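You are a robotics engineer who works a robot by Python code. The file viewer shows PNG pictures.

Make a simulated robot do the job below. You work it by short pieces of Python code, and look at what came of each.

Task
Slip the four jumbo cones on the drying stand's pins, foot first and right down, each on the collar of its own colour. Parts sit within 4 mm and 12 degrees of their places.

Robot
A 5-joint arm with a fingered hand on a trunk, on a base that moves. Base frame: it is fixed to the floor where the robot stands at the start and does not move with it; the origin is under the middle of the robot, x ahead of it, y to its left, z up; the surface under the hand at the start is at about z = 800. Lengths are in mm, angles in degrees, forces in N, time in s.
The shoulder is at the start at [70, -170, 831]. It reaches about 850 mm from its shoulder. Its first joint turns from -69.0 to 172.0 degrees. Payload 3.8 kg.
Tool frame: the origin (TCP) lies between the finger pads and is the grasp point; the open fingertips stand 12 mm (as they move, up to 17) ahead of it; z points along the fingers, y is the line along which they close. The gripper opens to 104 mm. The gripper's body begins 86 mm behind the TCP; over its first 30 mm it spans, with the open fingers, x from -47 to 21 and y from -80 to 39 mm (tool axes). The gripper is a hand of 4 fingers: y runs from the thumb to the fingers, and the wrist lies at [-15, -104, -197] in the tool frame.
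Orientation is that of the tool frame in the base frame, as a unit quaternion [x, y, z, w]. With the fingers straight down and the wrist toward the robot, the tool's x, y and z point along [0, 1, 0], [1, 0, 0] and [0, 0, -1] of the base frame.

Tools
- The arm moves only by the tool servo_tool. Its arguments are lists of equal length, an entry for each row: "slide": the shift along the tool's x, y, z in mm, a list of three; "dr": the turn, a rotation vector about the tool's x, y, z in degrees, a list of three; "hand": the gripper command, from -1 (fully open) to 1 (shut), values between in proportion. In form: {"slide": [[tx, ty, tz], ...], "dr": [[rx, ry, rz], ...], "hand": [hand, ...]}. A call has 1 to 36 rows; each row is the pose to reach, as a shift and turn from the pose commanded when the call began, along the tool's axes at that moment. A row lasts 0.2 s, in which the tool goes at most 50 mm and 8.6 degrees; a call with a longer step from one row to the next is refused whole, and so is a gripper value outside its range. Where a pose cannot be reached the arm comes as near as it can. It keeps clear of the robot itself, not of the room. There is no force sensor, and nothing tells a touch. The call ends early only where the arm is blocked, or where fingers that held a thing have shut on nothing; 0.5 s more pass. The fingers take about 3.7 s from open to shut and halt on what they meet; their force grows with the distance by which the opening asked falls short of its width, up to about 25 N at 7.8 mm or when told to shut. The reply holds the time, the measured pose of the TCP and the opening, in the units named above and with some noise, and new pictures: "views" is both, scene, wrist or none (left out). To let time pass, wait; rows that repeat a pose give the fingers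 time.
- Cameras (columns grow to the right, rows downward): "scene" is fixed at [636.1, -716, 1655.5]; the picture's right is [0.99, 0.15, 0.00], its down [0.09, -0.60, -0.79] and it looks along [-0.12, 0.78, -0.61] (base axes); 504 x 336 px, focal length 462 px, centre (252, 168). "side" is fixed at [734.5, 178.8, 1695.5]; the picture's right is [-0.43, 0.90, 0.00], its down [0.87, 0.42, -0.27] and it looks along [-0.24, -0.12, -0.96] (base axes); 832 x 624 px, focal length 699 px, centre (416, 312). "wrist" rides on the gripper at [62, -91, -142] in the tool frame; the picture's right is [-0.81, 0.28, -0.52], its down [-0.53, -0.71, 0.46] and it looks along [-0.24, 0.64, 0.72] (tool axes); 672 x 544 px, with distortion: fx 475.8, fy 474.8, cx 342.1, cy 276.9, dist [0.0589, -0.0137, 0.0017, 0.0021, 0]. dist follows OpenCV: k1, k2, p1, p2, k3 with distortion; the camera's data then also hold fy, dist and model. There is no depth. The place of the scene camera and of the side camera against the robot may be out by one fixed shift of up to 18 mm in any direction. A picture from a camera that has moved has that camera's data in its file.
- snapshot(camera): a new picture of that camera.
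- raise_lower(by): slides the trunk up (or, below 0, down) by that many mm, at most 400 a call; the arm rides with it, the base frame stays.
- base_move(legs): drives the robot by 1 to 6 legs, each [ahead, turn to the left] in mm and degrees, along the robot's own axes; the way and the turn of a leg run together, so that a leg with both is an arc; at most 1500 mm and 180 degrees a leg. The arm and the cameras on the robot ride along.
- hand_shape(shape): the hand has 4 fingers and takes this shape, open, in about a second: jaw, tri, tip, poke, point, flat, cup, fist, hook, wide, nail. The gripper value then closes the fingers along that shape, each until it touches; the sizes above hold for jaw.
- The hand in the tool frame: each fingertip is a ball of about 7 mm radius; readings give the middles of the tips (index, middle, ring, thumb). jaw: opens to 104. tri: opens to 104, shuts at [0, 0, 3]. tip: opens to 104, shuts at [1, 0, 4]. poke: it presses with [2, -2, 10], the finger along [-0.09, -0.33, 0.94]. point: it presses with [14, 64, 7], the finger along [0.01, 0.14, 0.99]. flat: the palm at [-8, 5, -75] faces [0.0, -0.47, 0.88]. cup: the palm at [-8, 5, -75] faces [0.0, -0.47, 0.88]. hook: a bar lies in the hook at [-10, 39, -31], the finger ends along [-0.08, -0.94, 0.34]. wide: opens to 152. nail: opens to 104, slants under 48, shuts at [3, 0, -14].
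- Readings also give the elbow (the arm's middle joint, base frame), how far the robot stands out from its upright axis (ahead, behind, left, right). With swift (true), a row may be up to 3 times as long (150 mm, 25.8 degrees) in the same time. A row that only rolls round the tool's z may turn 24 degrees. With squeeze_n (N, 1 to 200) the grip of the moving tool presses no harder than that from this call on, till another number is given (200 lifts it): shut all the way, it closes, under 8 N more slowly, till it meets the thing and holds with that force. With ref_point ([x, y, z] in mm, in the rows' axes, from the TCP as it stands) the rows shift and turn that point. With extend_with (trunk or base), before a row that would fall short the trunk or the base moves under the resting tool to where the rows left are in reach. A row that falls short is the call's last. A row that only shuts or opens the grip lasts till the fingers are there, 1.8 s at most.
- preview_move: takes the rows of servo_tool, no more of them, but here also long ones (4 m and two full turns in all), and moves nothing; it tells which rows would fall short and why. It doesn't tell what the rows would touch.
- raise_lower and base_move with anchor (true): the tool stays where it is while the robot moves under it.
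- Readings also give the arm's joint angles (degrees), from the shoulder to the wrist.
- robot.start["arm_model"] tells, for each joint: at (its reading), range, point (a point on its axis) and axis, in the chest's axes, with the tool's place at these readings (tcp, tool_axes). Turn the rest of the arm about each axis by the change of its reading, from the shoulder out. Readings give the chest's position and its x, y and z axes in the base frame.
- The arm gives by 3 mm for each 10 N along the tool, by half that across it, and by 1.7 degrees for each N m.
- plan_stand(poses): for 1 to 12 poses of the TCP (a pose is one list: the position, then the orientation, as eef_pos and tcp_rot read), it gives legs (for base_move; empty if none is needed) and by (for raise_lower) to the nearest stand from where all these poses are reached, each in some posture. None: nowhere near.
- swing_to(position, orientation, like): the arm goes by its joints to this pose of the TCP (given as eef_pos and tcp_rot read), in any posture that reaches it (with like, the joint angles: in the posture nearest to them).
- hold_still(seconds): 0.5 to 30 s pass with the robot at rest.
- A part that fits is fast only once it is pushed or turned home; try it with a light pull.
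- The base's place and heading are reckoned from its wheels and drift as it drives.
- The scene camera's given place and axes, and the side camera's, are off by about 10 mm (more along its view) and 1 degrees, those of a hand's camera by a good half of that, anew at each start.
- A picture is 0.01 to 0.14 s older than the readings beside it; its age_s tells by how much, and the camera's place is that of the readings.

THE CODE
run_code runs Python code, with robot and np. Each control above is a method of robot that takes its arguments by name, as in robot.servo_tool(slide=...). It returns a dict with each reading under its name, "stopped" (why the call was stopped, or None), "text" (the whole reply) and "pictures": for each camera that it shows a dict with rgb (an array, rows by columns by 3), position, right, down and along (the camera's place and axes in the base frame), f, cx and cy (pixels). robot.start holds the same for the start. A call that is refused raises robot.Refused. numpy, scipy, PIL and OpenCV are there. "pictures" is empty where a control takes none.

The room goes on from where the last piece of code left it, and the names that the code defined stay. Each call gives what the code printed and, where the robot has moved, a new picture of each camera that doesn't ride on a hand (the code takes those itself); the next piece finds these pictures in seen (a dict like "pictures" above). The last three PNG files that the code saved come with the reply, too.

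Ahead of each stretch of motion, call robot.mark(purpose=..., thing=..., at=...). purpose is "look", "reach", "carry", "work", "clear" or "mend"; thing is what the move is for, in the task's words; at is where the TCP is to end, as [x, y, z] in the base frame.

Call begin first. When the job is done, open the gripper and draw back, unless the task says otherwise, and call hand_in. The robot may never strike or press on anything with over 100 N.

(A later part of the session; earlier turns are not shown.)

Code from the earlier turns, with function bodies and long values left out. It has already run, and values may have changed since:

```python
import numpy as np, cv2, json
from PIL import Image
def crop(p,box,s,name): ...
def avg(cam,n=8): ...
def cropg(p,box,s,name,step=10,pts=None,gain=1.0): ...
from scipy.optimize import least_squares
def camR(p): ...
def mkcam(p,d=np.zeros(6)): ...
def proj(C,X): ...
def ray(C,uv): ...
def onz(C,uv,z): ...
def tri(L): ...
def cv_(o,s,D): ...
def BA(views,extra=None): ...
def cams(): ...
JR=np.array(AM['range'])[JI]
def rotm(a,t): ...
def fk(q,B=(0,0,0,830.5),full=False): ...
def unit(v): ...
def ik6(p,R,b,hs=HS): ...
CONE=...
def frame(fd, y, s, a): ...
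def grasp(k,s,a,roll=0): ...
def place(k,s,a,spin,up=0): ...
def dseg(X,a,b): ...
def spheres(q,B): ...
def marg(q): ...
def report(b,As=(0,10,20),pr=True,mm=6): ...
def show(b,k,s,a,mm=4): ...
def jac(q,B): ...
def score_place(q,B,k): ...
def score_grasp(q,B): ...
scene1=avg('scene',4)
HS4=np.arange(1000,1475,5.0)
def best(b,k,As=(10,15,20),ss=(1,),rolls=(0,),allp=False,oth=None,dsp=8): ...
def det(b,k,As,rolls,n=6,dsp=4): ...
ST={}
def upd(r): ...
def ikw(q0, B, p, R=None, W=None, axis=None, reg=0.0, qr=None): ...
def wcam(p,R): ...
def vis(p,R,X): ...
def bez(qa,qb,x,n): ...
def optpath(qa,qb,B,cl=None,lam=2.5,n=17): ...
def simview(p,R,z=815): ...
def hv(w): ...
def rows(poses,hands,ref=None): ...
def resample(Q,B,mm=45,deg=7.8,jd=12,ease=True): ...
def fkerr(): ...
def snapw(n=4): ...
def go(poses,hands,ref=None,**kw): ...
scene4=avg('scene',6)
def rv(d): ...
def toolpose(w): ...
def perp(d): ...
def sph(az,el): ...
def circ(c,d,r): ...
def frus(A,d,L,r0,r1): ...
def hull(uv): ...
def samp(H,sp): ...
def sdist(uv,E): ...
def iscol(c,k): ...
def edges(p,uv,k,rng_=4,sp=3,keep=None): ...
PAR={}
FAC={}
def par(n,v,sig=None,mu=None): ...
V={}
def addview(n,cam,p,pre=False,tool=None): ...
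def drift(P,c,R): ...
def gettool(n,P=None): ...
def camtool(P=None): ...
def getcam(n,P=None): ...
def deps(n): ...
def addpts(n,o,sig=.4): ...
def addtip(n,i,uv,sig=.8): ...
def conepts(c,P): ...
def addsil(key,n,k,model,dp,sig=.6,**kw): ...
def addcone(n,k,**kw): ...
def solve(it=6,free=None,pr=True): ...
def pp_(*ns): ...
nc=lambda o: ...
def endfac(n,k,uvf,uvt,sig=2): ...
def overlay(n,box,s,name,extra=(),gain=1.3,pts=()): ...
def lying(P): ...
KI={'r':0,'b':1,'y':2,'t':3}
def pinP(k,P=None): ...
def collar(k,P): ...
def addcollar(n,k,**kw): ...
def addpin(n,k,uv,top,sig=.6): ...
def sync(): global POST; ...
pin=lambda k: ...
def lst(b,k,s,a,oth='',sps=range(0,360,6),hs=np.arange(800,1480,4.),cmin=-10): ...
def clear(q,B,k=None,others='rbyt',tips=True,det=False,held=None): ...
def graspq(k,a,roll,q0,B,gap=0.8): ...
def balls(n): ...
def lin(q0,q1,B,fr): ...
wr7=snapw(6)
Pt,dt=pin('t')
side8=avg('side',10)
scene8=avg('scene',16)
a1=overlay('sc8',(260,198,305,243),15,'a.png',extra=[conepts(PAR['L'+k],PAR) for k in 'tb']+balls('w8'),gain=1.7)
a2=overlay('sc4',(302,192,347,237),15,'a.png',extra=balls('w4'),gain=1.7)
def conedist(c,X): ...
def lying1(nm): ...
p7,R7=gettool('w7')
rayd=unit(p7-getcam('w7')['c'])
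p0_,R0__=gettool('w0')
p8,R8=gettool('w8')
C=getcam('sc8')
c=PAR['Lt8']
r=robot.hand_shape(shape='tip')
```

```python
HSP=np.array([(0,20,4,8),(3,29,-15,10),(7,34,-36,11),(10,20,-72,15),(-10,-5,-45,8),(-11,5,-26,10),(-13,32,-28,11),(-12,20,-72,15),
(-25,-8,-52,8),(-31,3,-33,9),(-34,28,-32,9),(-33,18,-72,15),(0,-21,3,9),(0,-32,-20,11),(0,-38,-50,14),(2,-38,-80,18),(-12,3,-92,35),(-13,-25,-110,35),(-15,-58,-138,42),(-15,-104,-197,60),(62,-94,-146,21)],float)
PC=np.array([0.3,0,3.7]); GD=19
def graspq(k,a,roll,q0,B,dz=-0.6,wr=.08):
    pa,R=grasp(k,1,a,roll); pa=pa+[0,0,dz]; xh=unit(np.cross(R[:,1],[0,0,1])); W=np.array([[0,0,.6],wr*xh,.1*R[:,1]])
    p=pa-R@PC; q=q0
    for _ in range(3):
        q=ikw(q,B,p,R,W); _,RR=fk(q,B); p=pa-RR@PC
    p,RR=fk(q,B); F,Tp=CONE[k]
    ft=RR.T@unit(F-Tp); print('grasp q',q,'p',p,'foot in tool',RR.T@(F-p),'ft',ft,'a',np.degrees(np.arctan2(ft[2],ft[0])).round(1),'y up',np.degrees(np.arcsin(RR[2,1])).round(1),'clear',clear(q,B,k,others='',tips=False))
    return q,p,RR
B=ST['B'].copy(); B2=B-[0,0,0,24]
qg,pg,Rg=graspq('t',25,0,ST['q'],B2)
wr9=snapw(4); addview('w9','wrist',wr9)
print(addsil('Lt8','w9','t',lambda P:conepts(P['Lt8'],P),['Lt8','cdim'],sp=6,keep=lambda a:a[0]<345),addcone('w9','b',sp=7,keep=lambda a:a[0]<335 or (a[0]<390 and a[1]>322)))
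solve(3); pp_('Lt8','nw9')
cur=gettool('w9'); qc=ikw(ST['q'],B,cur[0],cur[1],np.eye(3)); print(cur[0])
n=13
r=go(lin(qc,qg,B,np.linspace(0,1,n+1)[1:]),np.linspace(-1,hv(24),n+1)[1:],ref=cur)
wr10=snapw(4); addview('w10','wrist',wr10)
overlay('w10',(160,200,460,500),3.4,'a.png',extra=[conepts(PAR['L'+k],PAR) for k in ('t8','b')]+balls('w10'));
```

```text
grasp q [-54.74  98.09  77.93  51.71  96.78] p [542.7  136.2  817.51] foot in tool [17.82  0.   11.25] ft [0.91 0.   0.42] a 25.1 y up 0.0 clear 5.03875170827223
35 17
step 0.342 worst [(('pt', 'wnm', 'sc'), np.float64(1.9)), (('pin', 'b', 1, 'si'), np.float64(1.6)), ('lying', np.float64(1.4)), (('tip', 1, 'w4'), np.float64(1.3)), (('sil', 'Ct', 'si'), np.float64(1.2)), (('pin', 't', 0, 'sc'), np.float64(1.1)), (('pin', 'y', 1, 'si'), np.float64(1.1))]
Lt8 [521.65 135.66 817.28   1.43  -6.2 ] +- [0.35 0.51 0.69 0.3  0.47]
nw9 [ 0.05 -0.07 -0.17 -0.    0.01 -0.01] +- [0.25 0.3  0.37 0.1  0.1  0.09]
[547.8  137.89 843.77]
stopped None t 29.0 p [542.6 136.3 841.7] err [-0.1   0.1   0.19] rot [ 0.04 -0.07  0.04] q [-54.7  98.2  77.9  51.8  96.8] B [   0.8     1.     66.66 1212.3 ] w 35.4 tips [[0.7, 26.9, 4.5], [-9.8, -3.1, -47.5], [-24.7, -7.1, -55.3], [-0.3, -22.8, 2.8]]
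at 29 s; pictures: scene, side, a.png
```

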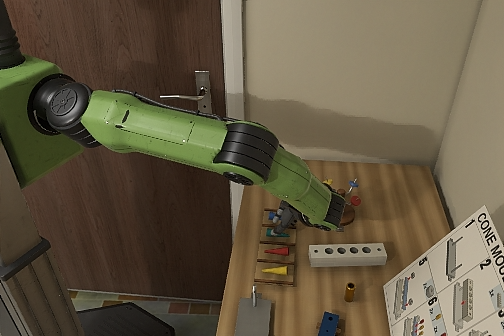

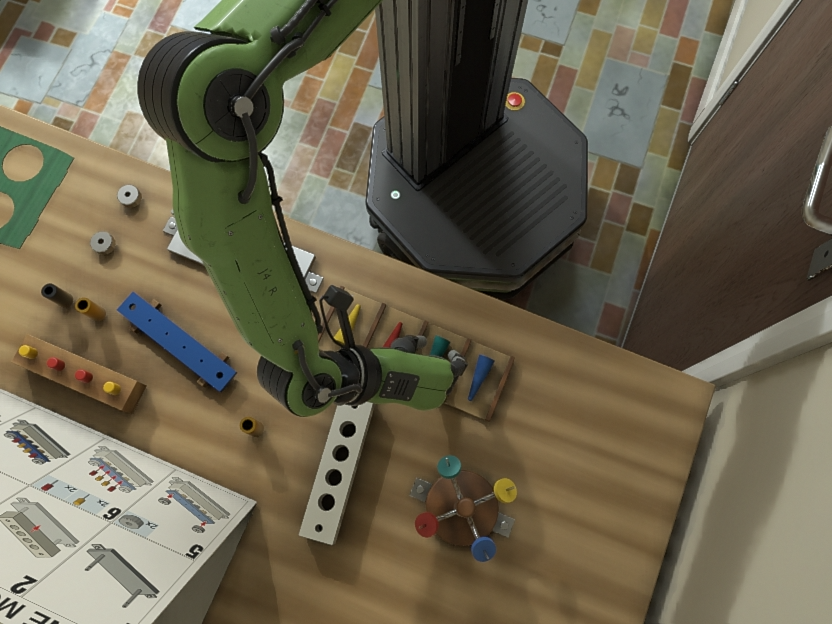

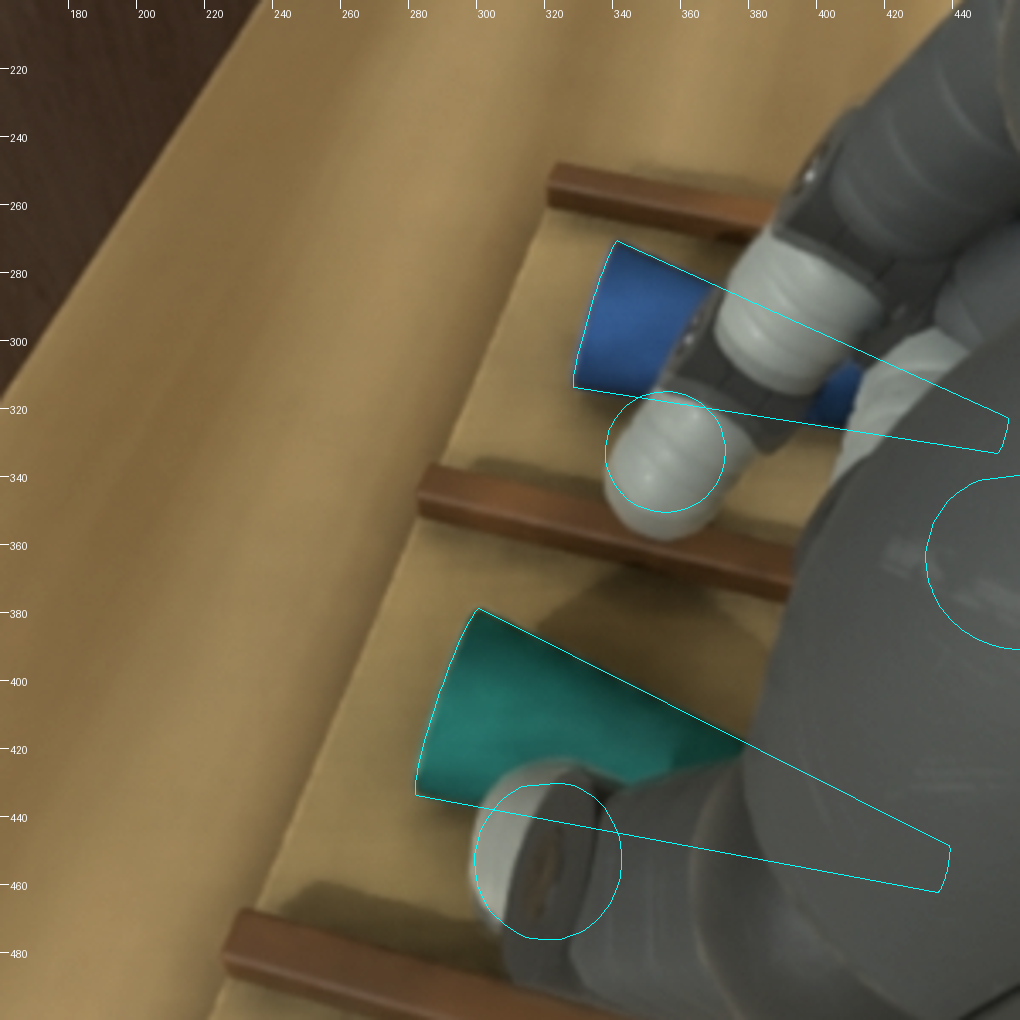

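```python
wr11=snapw(4); addview('w11','wrist',wr11); p,R=gettool('w11'); SPH=unit(np.random.default_rng(1).normal(size=(600,3)))
overlay('w11',(160,200,460,500),3.4,'a.png',extra=[p+R@np.array(t)+rr*SPH for t,rr in(((0.7,19.2,4.3),7),((-.3,-19.9,3.3),8))]);
```

```text
at 29 s; pictures: a.png
```

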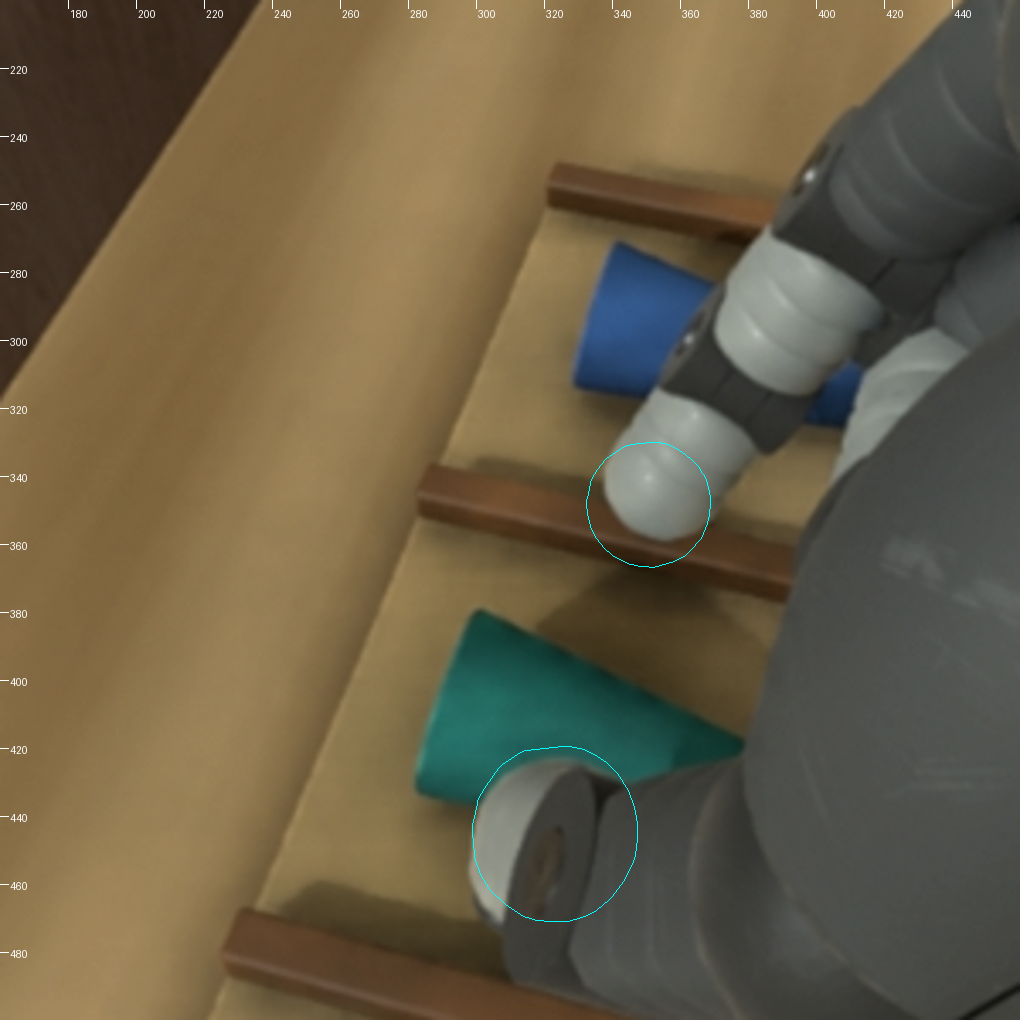

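```python
r=go([ST['cmd']],hv(22),ref=ST['cmd'])
if ST['tips'][0,1]<21 and ST['tips'][3,1]>-20:
    r=robot.raise_lower(by=-24); upd(r); ST['cmd']=(pg,Rg); print(r['text'])
    wr12=snapw(4); addview('w12','wrist',wr12)
    def balls(n): p,R=gettool(n); t=V[n]['p']['st']['tips']; return [p+R@t[0]+7*SPH,p+R@t[3]+8*SPH]
    print(addsil('Lt8','w12','t',lambda P:conepts(P['Lt8'],P),['Lt8','cdim'],sp=6,keep=lambda a:a[0]<305 or (a[0]<335 and a[1]<390)),addcone('w12','b',sp=7,keep=lambda a:a[0]<355))
    solve(3); pp_('Lt8','nw12'); p,R=gettool('w12'); print(p-pg,[conedist(PAR['Lt8'],p+R@t) for t in ST['tips'][[0,3]]],[(p+R@t)[2]-PAR['ztray'][0] for t in ST['tips'][[0,3]]])
    overlay('w12',(160,200,460,500),3.4,'a.png',extra=balls('w12'));
```

```text
stopped None t 30.0 p [542.6 136.3 841.8] err [-0.1   0.1   0.29] rot [ 0.04 -0.07  0.04] q [-54.7  98.2  77.9  51.8  96.8] B [   0.8     0.9    66.67 1212.3 ] w 21.1 tips [[0.1, 19.2, 4.0], [-7.9, -4.5, -46.9], [-24.8, -6.7, -56.3], [0.0, -19.6, 3.7]]
t: 31.0
eef_pos: [542.3, 136.1, 817.8]
tcp_rot: [-0.012, 0.963, -0.003, -0.271]
width: 20.6
shape: tip
fingertips: [[-0.6, 18.2, 4.2], [-7.9, -4.5, -46.9], [-24.8, -6.7, -56.3], [1.4, -18.8, 1.9]]
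joint angles: [-54.6, 98.3, 0.0, 77.8, 0.0, 51.8, 96.9]
elbow: [516.7, -82.6, 1193.9]
trunk travel left (down, up): [-641.0, 299.0]
robot x, y, heading: [-2.1, 0.1, 66.8]
stands out: [407.0, 272.0, 309.0, 650.0]
chest position: [-0.6, -0.9, 1188.3]
chest axes: [[0.3962, 0.9182, 0.0001], [-0.9182, 0.3962, -0.0001], [-0.0001, -0.0001, 1.0]]
22 13
step 0.073 worst [(('pt', 'wnm', 'sc'), np.float64(1.9)), (('pin', 'b', 1, 'si'), np.float64(1.6)), ('lying', np.float64(1.4)), (('tip', 1, 'w4'), np.float64(1.3)), (('sil', 'Ct', 'si'), np.float64(1.2)), (('pin', 't', 0, 'sc'), np.float64(1.1)), (('pin', 'y', 1, 'si'), np.float64(1.1))]
Lt8 [521.59 135.6  817.22   1.41  -6.13] +- [0.34 0.5  0.7  0.3  0.45]
nw12 [ 0.34  0.38  0.34  0.02  0.01 -0.01] +- [0.23 0.28 0.35 0.09 0.1  0.08]
[0.31 0.36 0.77] [(np.float64(19.9), np.float64(10.4), -2), (np.float64(19.2), np.float64(10.2), 7)] [np.float64(8.067782367569066), np.float64(10.992628514288299)]
at 31 s; pictures: scene, side, a.png
```

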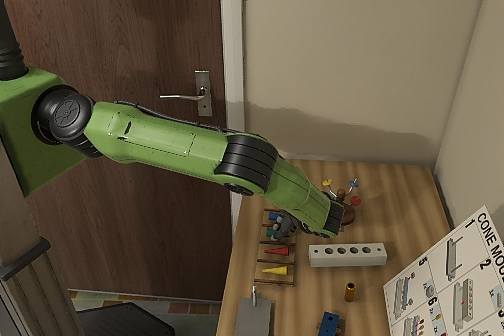

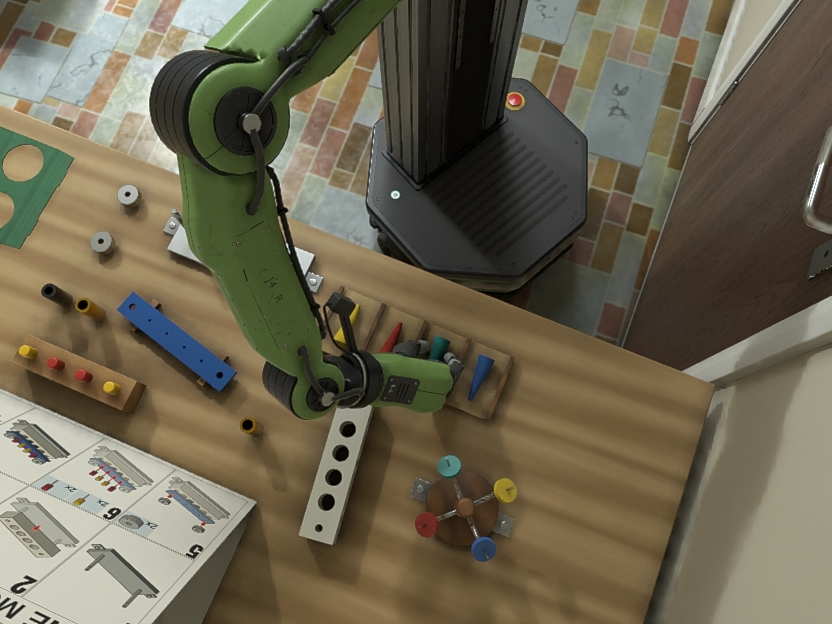

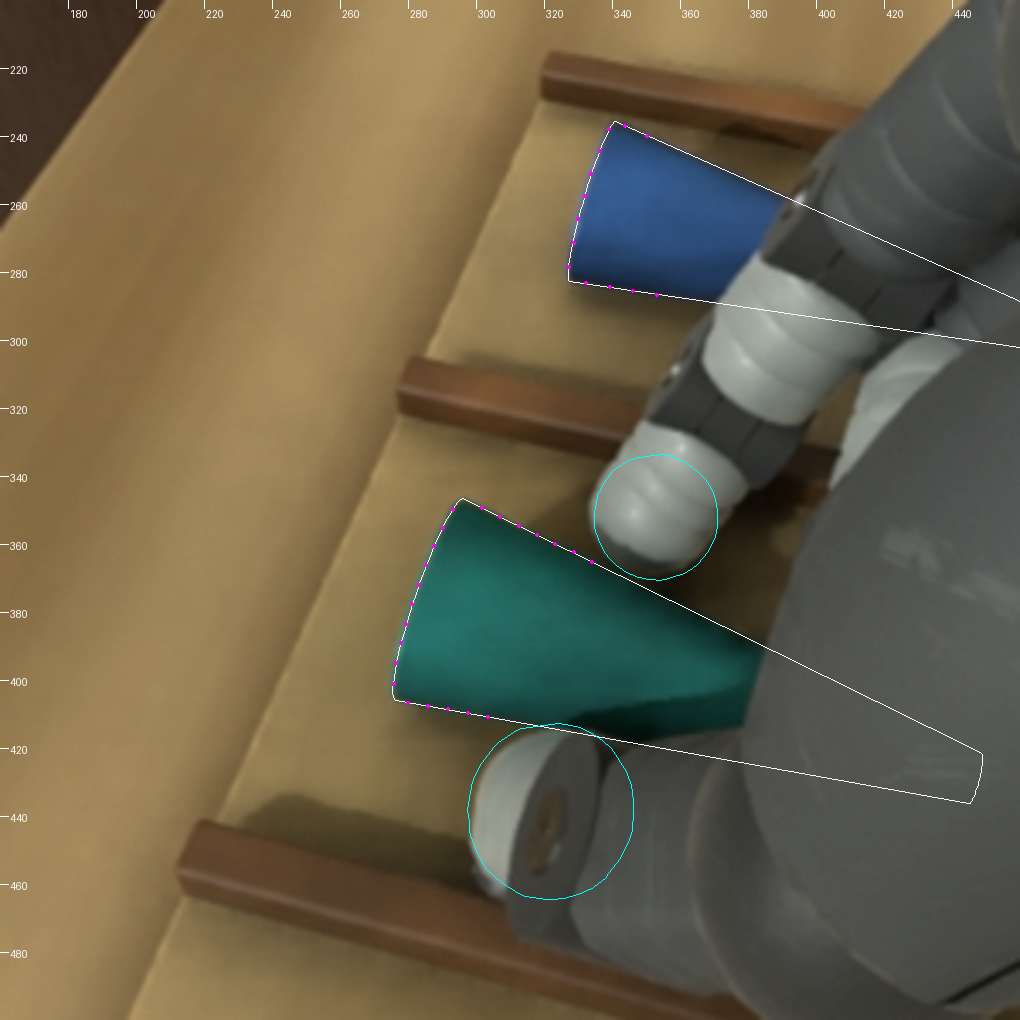

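```python
r=go([ST['cmd']],1,ref=ST['cmd'],squeeze_n=6)
wr13=snapw(4); addview('w13','wrist',wr13)
overlay('w13',(230,280,430,480),4,'a.png',extra=balls('w13')+[conepts(PAR['Lt8'],PAR)])
if ST['w']>9:
    robot.mark(purpose='carry',thing='teal cone',at=(Pt+22*dt).round(1).tolist())
    B=B2; q1=ikw(qg,B,pg+[6,0,22],Rg,np.eye(3)*.1)
    r=go(lin(qg,q1,B,[.15,.45,.8,1]),1,ref=ST['cmd'])
    wr14=snapw(4); addview('w14','wrist',wr14)
    overlay('w14',(230,280,430,480),4,'b.png',extra=balls('w14'));
```

```text
stopped None t 32.3 p [541.9 135.6 817.4] err [-0.8  -0.6  -0.11] rot [ 0.01 -0.07 -0.07] q [-54.7  98.3  77.8  51.8  96.9] B [  -0.5    -1.1    66.67 1188.4 ] w 11.1 tips [[1.5, 12.9, 3.9], [-8.3, -4.1, -52.5], [-25.3, -7.2, -60.1], [0.9, -13.0, 3.4]]
stopped None t 33.8 p [549.8 136.1 839.5] err [ 1.09 -0.11 -0.  ] rot [-0.13 -0.01 -0.08] q [-53.6  99.2  74.5  58.5  98.9] B [  -0.2    -0.9    66.66 1188.4 ] w 9.7 tips [[1.5, 12.9, 3.9], [-8.4, -2.7, -53.8], [-24.9, -6.0, -61.8], [0.5, -13.0, 2.6]]
at 34 s; pictures: scene, side, a.png, b.png
```

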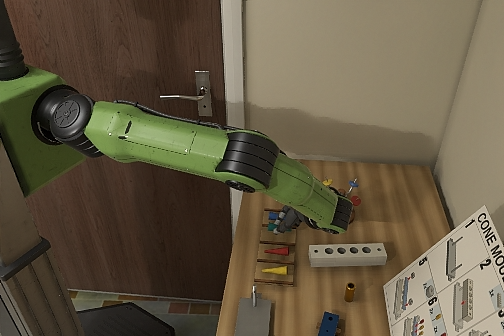

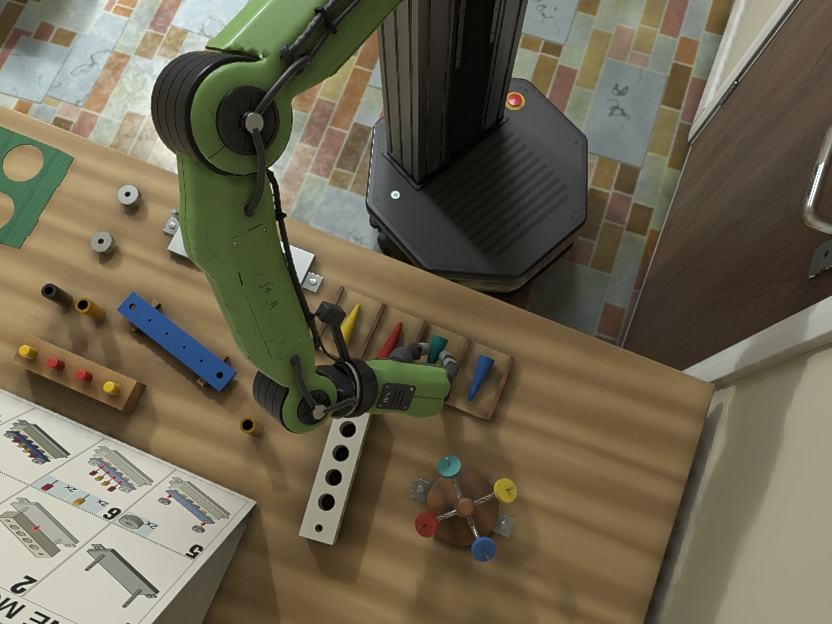

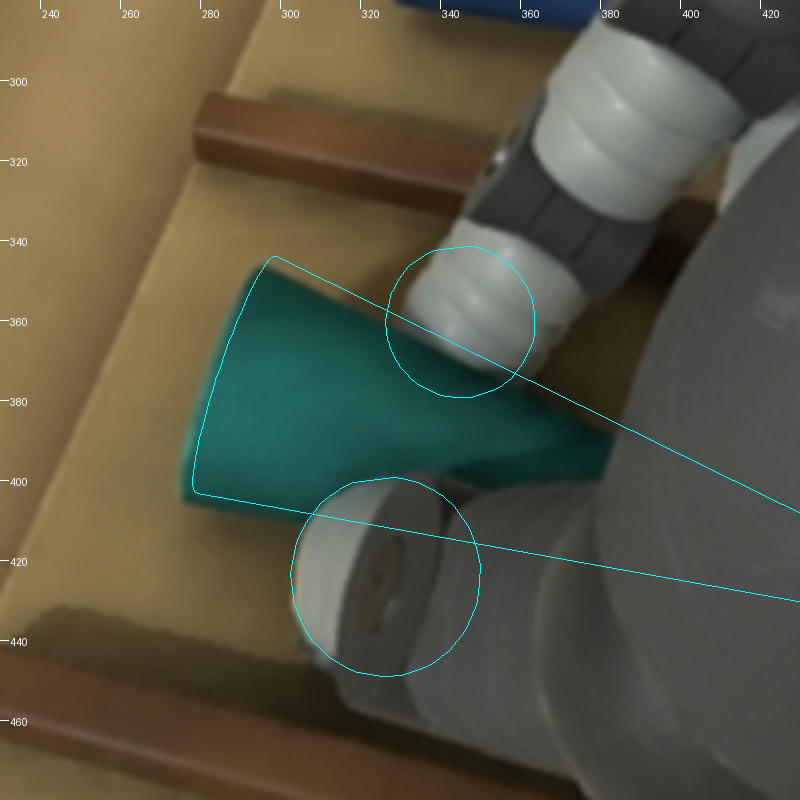

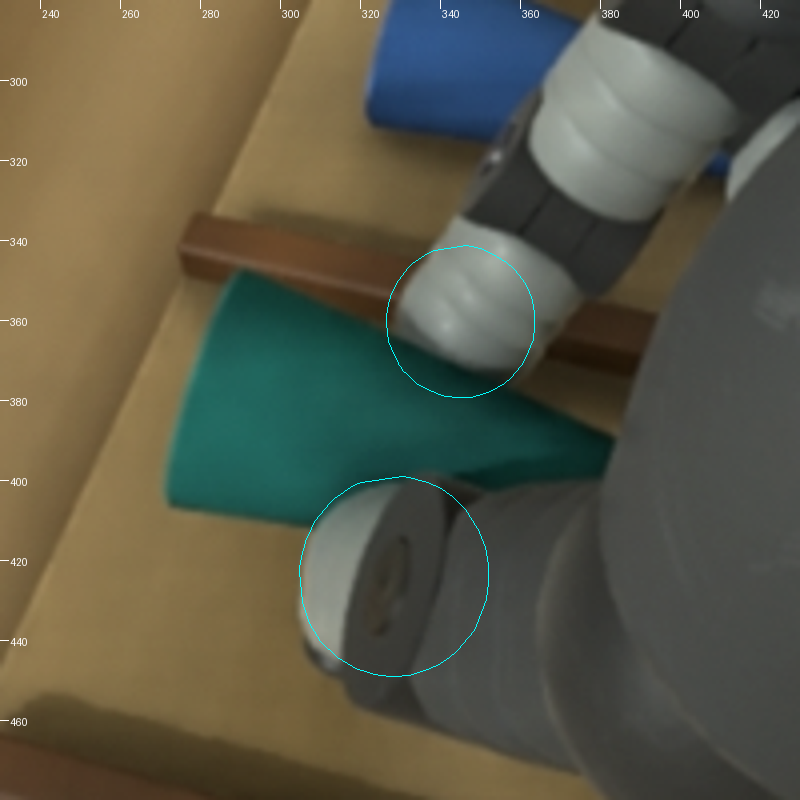

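```python
def heldpts(h,P=None):  # h: foot xyz in tool, a (pitch), yaw
    return frus(h[:3],-ftv(h),*(P or PAR)['cdim'])
def ftv(h): a,y=np.radians(h[3:5]); return np.array([np.cos(a)*np.cos(y),np.sin(y),np.sin(a)*np.cos(y)])
def keepH(a): return a[0]<299 or (a[1]<392 and (a[0]<324 or 364<a[0]<379))
def fithand(w,k,h0,name=None,ysig=.5,asig=8,rng0=9):
    C=camtool(); h=np.array(h0,float); t=w['st']['tips']; mid=(t[0]+t[3])/2
    for rg in(rng0,4,2):
        E=edges(w,proj(C,heldpts(h)),k,rng_=rg,sp=2.5,keep=keepH)
        def f(x):
            s=(x[:3]-mid)@ftv(x); return np.r_[sdist(proj(C,heldpts(x)),E)/.5,((x[:3]-s*ftv(x))[1]-mid[1]-YOFF)/ysig,(x[3]-h0[3])/asig,(x[4]-h0[4])/asig]
        s=least_squares(f,h,loss='soft_l1',diff_step=None,jac=lambda x:np.array([(f(x+1e-3*e)-f(x))/1e-3 for e in np.eye(5)]).T); h=s.x
    sd=np.sqrt(np.diag(np.linalg.inv(s.jac.T@s.jac))); sg=(h[:3]-mid)@ftv(h)
    print('held',h,'sd',sd,'n',len(E),'rms',np.sqrt(np.mean(s.fun**2)).round(2),'pinch at',sg.round(1),'axis-mid',h[:3]-sg*ftv(h)-mid)
    if name:
        from PIL import ImageDraw
        box=(230,280,430,480); im=cropg(w,box,4,name,20,pts=E,gain=1.3); H=hull(proj(C,heldpts(h))); ImageDraw.Draw(im).line([tuple(x) for x in (np.vstack([H,H[:1]])-box[:2])*4],fill='white'); im.save(name)
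    return h
YOFF=0.0
wr15=snapw(4)
h0=[18.3,-.5,11.7,25,0]
for w in(wr13,wr14,wr15): fithand(w,'t',h0,ysig=5)
for w in(wr13,wr14,wr15): Ht=fithand(w,'t',h0,'a.png')
print(np.abs(wr15['f32']-wr14['f32']).mean(),wr15['position'],wr14['position'])
```

```text
held [17.84 -0.41 11.96 26.1   0.32] sd [0.25 0.31 0.54 0.86 0.52] n 55 rms 0.26 pinch at 18.6 axis-mid [-0.06 -0.46  0.13]
held [18.84 -0.96 12.96 26.55 -0.87] sd [0.24 0.3  0.54 0.81 0.5 ] n 57 rms 0.37 pinch at 20.3 axis-mid [-0.33 -0.6   0.63]
held [18.85 -0.97 12.94 26.52 -0.91] sd [0.24 0.3  0.54 0.83 0.51] n 57 rms 0.36 pinch at 20.3 axis-mid [-0.32 -0.6   0.62]
held [17.78 -0.29 12.18 26.13  0.3 ] sd [0.25 0.29 0.5  0.86 0.52] n 55 rms 0.28 pinch at 18.6 axis-mid [-0.16 -0.34  0.32]
held [18.76 -0.84 13.17 26.67 -0.83] sd [0.23 0.28 0.51 0.79 0.48] n 57 rms 0.34 pinch at 20.3 axis-mid [-0.41 -0.49  0.8 ]
held [18.79 -0.87 13.13 26.54 -0.92] sd [0.25 0.29 0.51 0.84 0.51] n 57 rms 0.41 pinch at 20.3 axis-mid [-0.4  -0.49  0.79]
2.1541783380018673 [583.9  44.6 991.5] [583.9  44.6 991.5]
at 34 s; pictures: a.png
```

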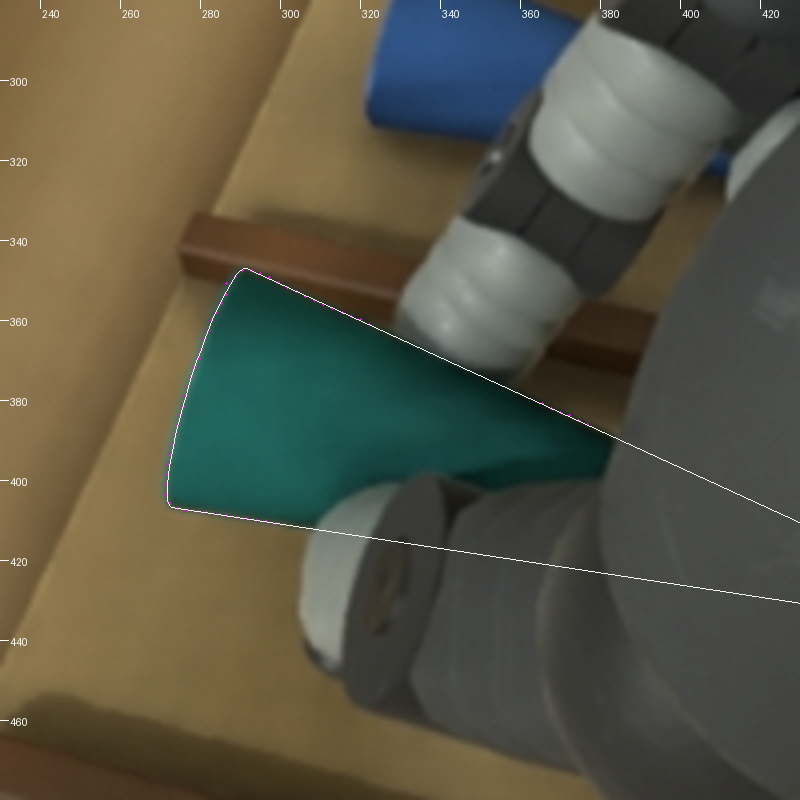

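```python
r=robot.hold_still(seconds=0.8); upd(r); print(r['t'],ST['w'],ST['tips'].tolist(),ST['p'])
wr15=snapw(4); Ht=fithand(wr15,'t',Ht,'a.png')
```

```text
34.6 9.6 [[1.5, 12.9, 3.9], [-8.4, -2.7, -53.8], [-24.7, -5.9, -61.2], [1.9, -12.8, 3.0]] [549.7 136.  839.4]
held [19.28  0.28 13.38 26.57  2.34] sd [0.24 0.29 0.51 0.88 0.53] n 58 rms 0.35 pinch at 20.2 axis-mid [-0.43 -0.6   0.92]
at 35 s; pictures: scene, side, a.png
```

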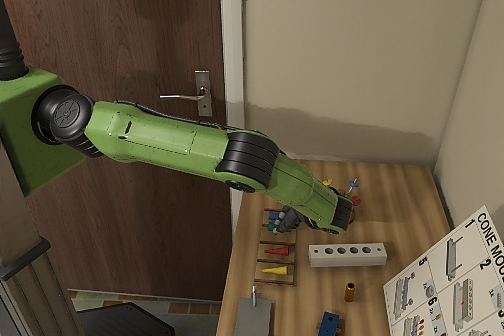

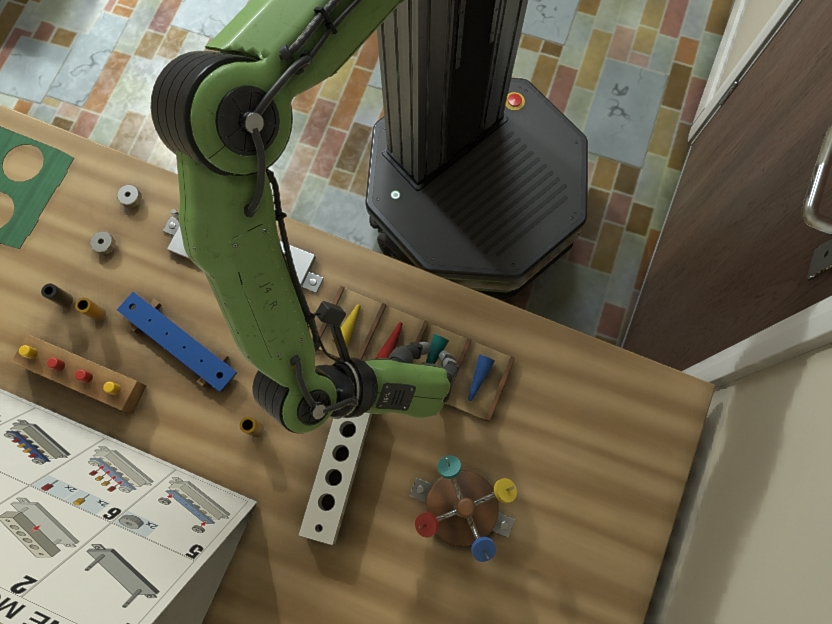

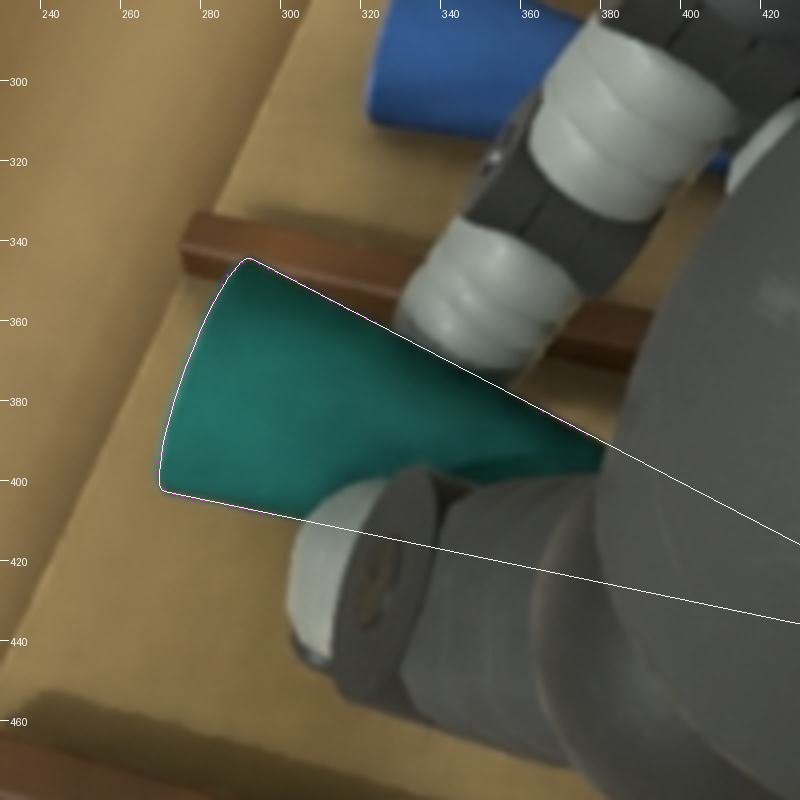

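```python
def ikp(q0,B,h,k,up,off=np.zeros(3),wa=.5,reg=.003):
    P,d=pin(k); F=h[:3]; ft=ftv(h)
    def f(q):
        p,R=fk(q,B); return np.r_[p+R@F-(P+up*d+off),wa*np.degrees(R@ft+d),reg*(q-q0)]
    s=least_squares(f,np.clip(q0,JR[:,0]+3.1,JR[:,1]-3.1),bounds=(JR[:,0]+3,JR[:,1]-3)); ikp.err=(np.linalg.norm(s.fun[:3]),np.linalg.norm(s.fun[3:6])/wa); return s.x
def small(dd,t=30): return {a_:round(v) for a_,v in dd.items() if v<t}
B=ST['B'].copy(); q=np.array([-22,71,63,70,-40.]); hd=(Ht[:3],-ftv(Ht))
for up in(0,15,28,50):
    q=ikp(q,B,Ht,'t',up); print(up,q,np.round(ikp.err,2),small(clear(q,B,'t',others='',det=True)),[k for k in 'yrtb' if vis(*fk(q,B),pin(k)[0])])
qa=ikw(ST['q'],B,*ST['cmd'],np.eye(3)); qb=ikp(q,B,Ht,'t',28)
def clh(q,k,oth,B,hd):
    dd=clear(q,B,k,others=oth,det=True,held=hd); p,R=fk(q,B); X,r=spheres(q,B); P,d=pin(k)
    X=np.vstack([X,p+(hd[0]+np.array([9,20,40,56])[:,None]*hd[1])@R.T]); r=np.r_[r,13,9,6,4]
    dd['ownpin']=min((dseg(X,P,P+16*d)-2-r).min(),(dseg(X,P-2*d,P)-14-r).min()); return dd
def carrycl(k,oth,B,hd,c0=20,cm=45):
    def f(q,t):
        dd=clh(q,k,oth,B,hd); w=min(1,4*t,4*(1-t)); o=dd.pop('ownpin')
        return max(c0+(cm-c0)*w-min(dd.values()),5+30*min(1,6*(1-t))-o)
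    return f
x=optpath(qa,qb,B,cl=carrycl('t','',B,hd)); QP=resample(bez(qa,qb,x,150),B,mm=30,deg=7.5)
for q in QP: print(q.round(0),fk(q,B)[0].round(0),small(clh(q,'t','',B,hd),45))
print(robot.preview_move(**rows([fk(q,B) for q in QP],1,ST['cmd']))['text'])
```

```text
0 [-25.48  73.09  64.27  67.45 -41.04] [0. 0.] {'block': 29} ['y', 'r', 't', 'b']
15 [-27.61  76.81  63.58  71.39 -41.76] [0. 0.] {} ['y', 'r', 't', 'b']
28 [-29.5   80.09  62.78  74.95 -42.64] [0. 0.] {} ['y', 'r', 't', 'b']
50 [-32.98  85.87  60.96  81.26 -44.78] [0. 0.] {} ['y', 't']
[-53.  99.  74.  59.  96.] [551. 139. 845.] {'table': 31, 'tray': 19, 'lyr': 31, 'lyb': 31, 'ownpin': 43}
[-51.  99.  74.  62.  90.] [556. 144. 854.] {'table': 39, 'tray': 27, 'lyr': 39, 'lyb': 35, 'ownpin': 41}
[-49.  98.  73.  64.  84.] [560. 148. 863.] {'tray': 34, 'lyb': 41, 'ownpin': 44}
[-48.  98.  72.  66.  77.] [564. 150. 870.] {'tray': 40}
[-47.  97.  72.  68.  71.] [567. 152. 876.] {'tray': 45}
[-45.  97.  71.  70.  64.] [569. 153. 881.] {}
[-44.  96.  70.  72.  57.] [572. 154. 886.] {}
[-43.  95.  70.  74.  50.] [574. 155. 889.] {}
[-43.  94.  69.  76.  43.] [576. 156. 893.] {}
[-42.  93.  69.  77.  36.] [578. 157. 895.] {}
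[-41.  92.  68.  79.  29.] [581. 158. 898.] {}
[-40.  91.  68.  80.  22.] [584. 159. 900.] {}
[-39.  90.  67.  81.  15.] [587. 161. 902.] {}
[-39.  89.  67.  81.   8.] [591. 163. 905.] {}
[-38.  88.  66.  82.   1.] [595. 165. 907.] {}
[-37.  86.  66.  82.  -6.] [601. 167. 909.] {'ownpin': 43}
[-36.  85.  65.  81. -13.] [607. 170. 912.] {'ownpin': 38}
[-35.  84.  65.  81. -20.] [614. 174. 915.] {'ownpin': 32}
[-33.  83.  64.  79. -27.] [623. 177. 918.] {'tube': 45, 'ownpin': 27}
[-32.  82.  64.  78. -33.] [633. 181. 922.] {'tube': 45, 'ownpin': 18}
[-30.  81.  63.  76. -40.] [645. 186. 926.] {'ownpin': 8}
[-30.  80.  63.  75. -43.] [651. 188. 928.] {'ownpin': 6}
every row is in reach
fingertips at the last pose, as now bent (base frame): [[640.0, 193.0, 923.0], [641.0, 135.0, 939.0], [637.0, 129.0, 956.0], [664.0, 188.0, 931.0]]
at 35 s; pictures: scene, side
```

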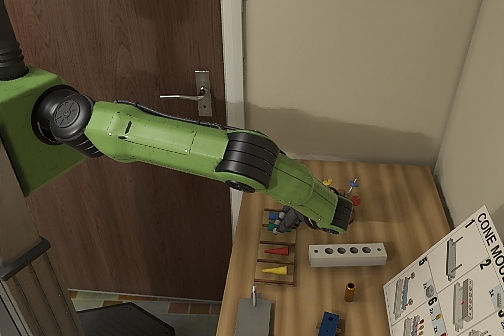

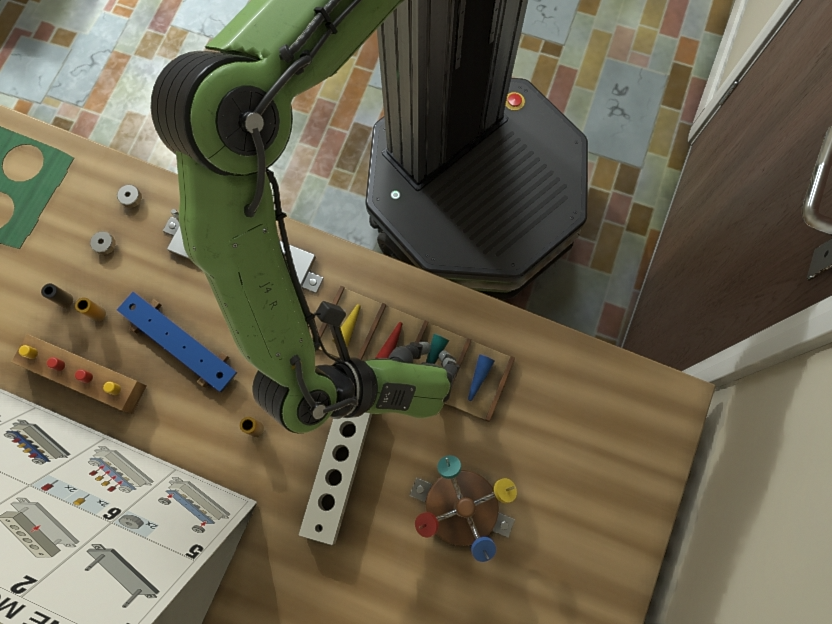

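```python
robot.mark(purpose='carry',thing='teal cone',at=fk(ikp(qb,B,Ht,'t',0),B)[0].round(1).tolist())
r=go([fk(q,B) for q in QP],1,ref=ST['cmd'])
NV=[15]
def look(fixed=True):
    NV[0]+=1; i=NV[0]; w=snapw(6); addview('w%d'%i,'wrist',w)
    if fixed: addview('si%d'%i,'side',avg('side',8),tool='w%d'%i); addview('sc%d'%i,'scene',avg('scene',8),tool='w%d'%i)
    print('view',i); return w,'w%d'%i,'si%d'%i,'sc%d'%i
def standpts(): return [frus(*pinP(k),PAR['sdim'][2],1.3,1.3) for k in KI]+[collar(k,PAR) for k in KI]
def heldw(n,h): p,R=gettool(n); return p+heldpts(h)@R.T
w,n,ns,nc_=look(); Ht=fithand(w,'t',Ht)
overlay(n,(60,200,460,544),3,'a.png',extra=standpts()+[heldw(n,Ht)]); overlay(ns,(385,410,530,575),6,'b.png',extra=standpts()+[heldw(n,Ht)]); Image.fromarray(w['rgb']).save('c.png')
```

```text
stopped None t 39.5 p [651.2 188.9 927.6] err [ 0.05  0.7  -0.44] rot [-0.05 -0.25  0.27] q [-29.7  80.3  62.8  75.1 -42.9] B [  -0.2    -0.9    66.67 1188.4 ] w 11.0 tips [[1.5, 12.9, 3.9], [-8.4, -2.7, -53.8], [-24.7, -5.9, -61.2], [1.1, -13.1, 2.9]]
view 16
held [19.01 -0.45 13.27 26.35 -0.16] sd [0.23 0.28 0.49 0.8  0.49] n 58 rms 0.24 pinch at 20.2 axis-mid [-0.44 -0.29  0.88]
at 40 s; pictures: scene, side, a.png, b.png, c.png
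```

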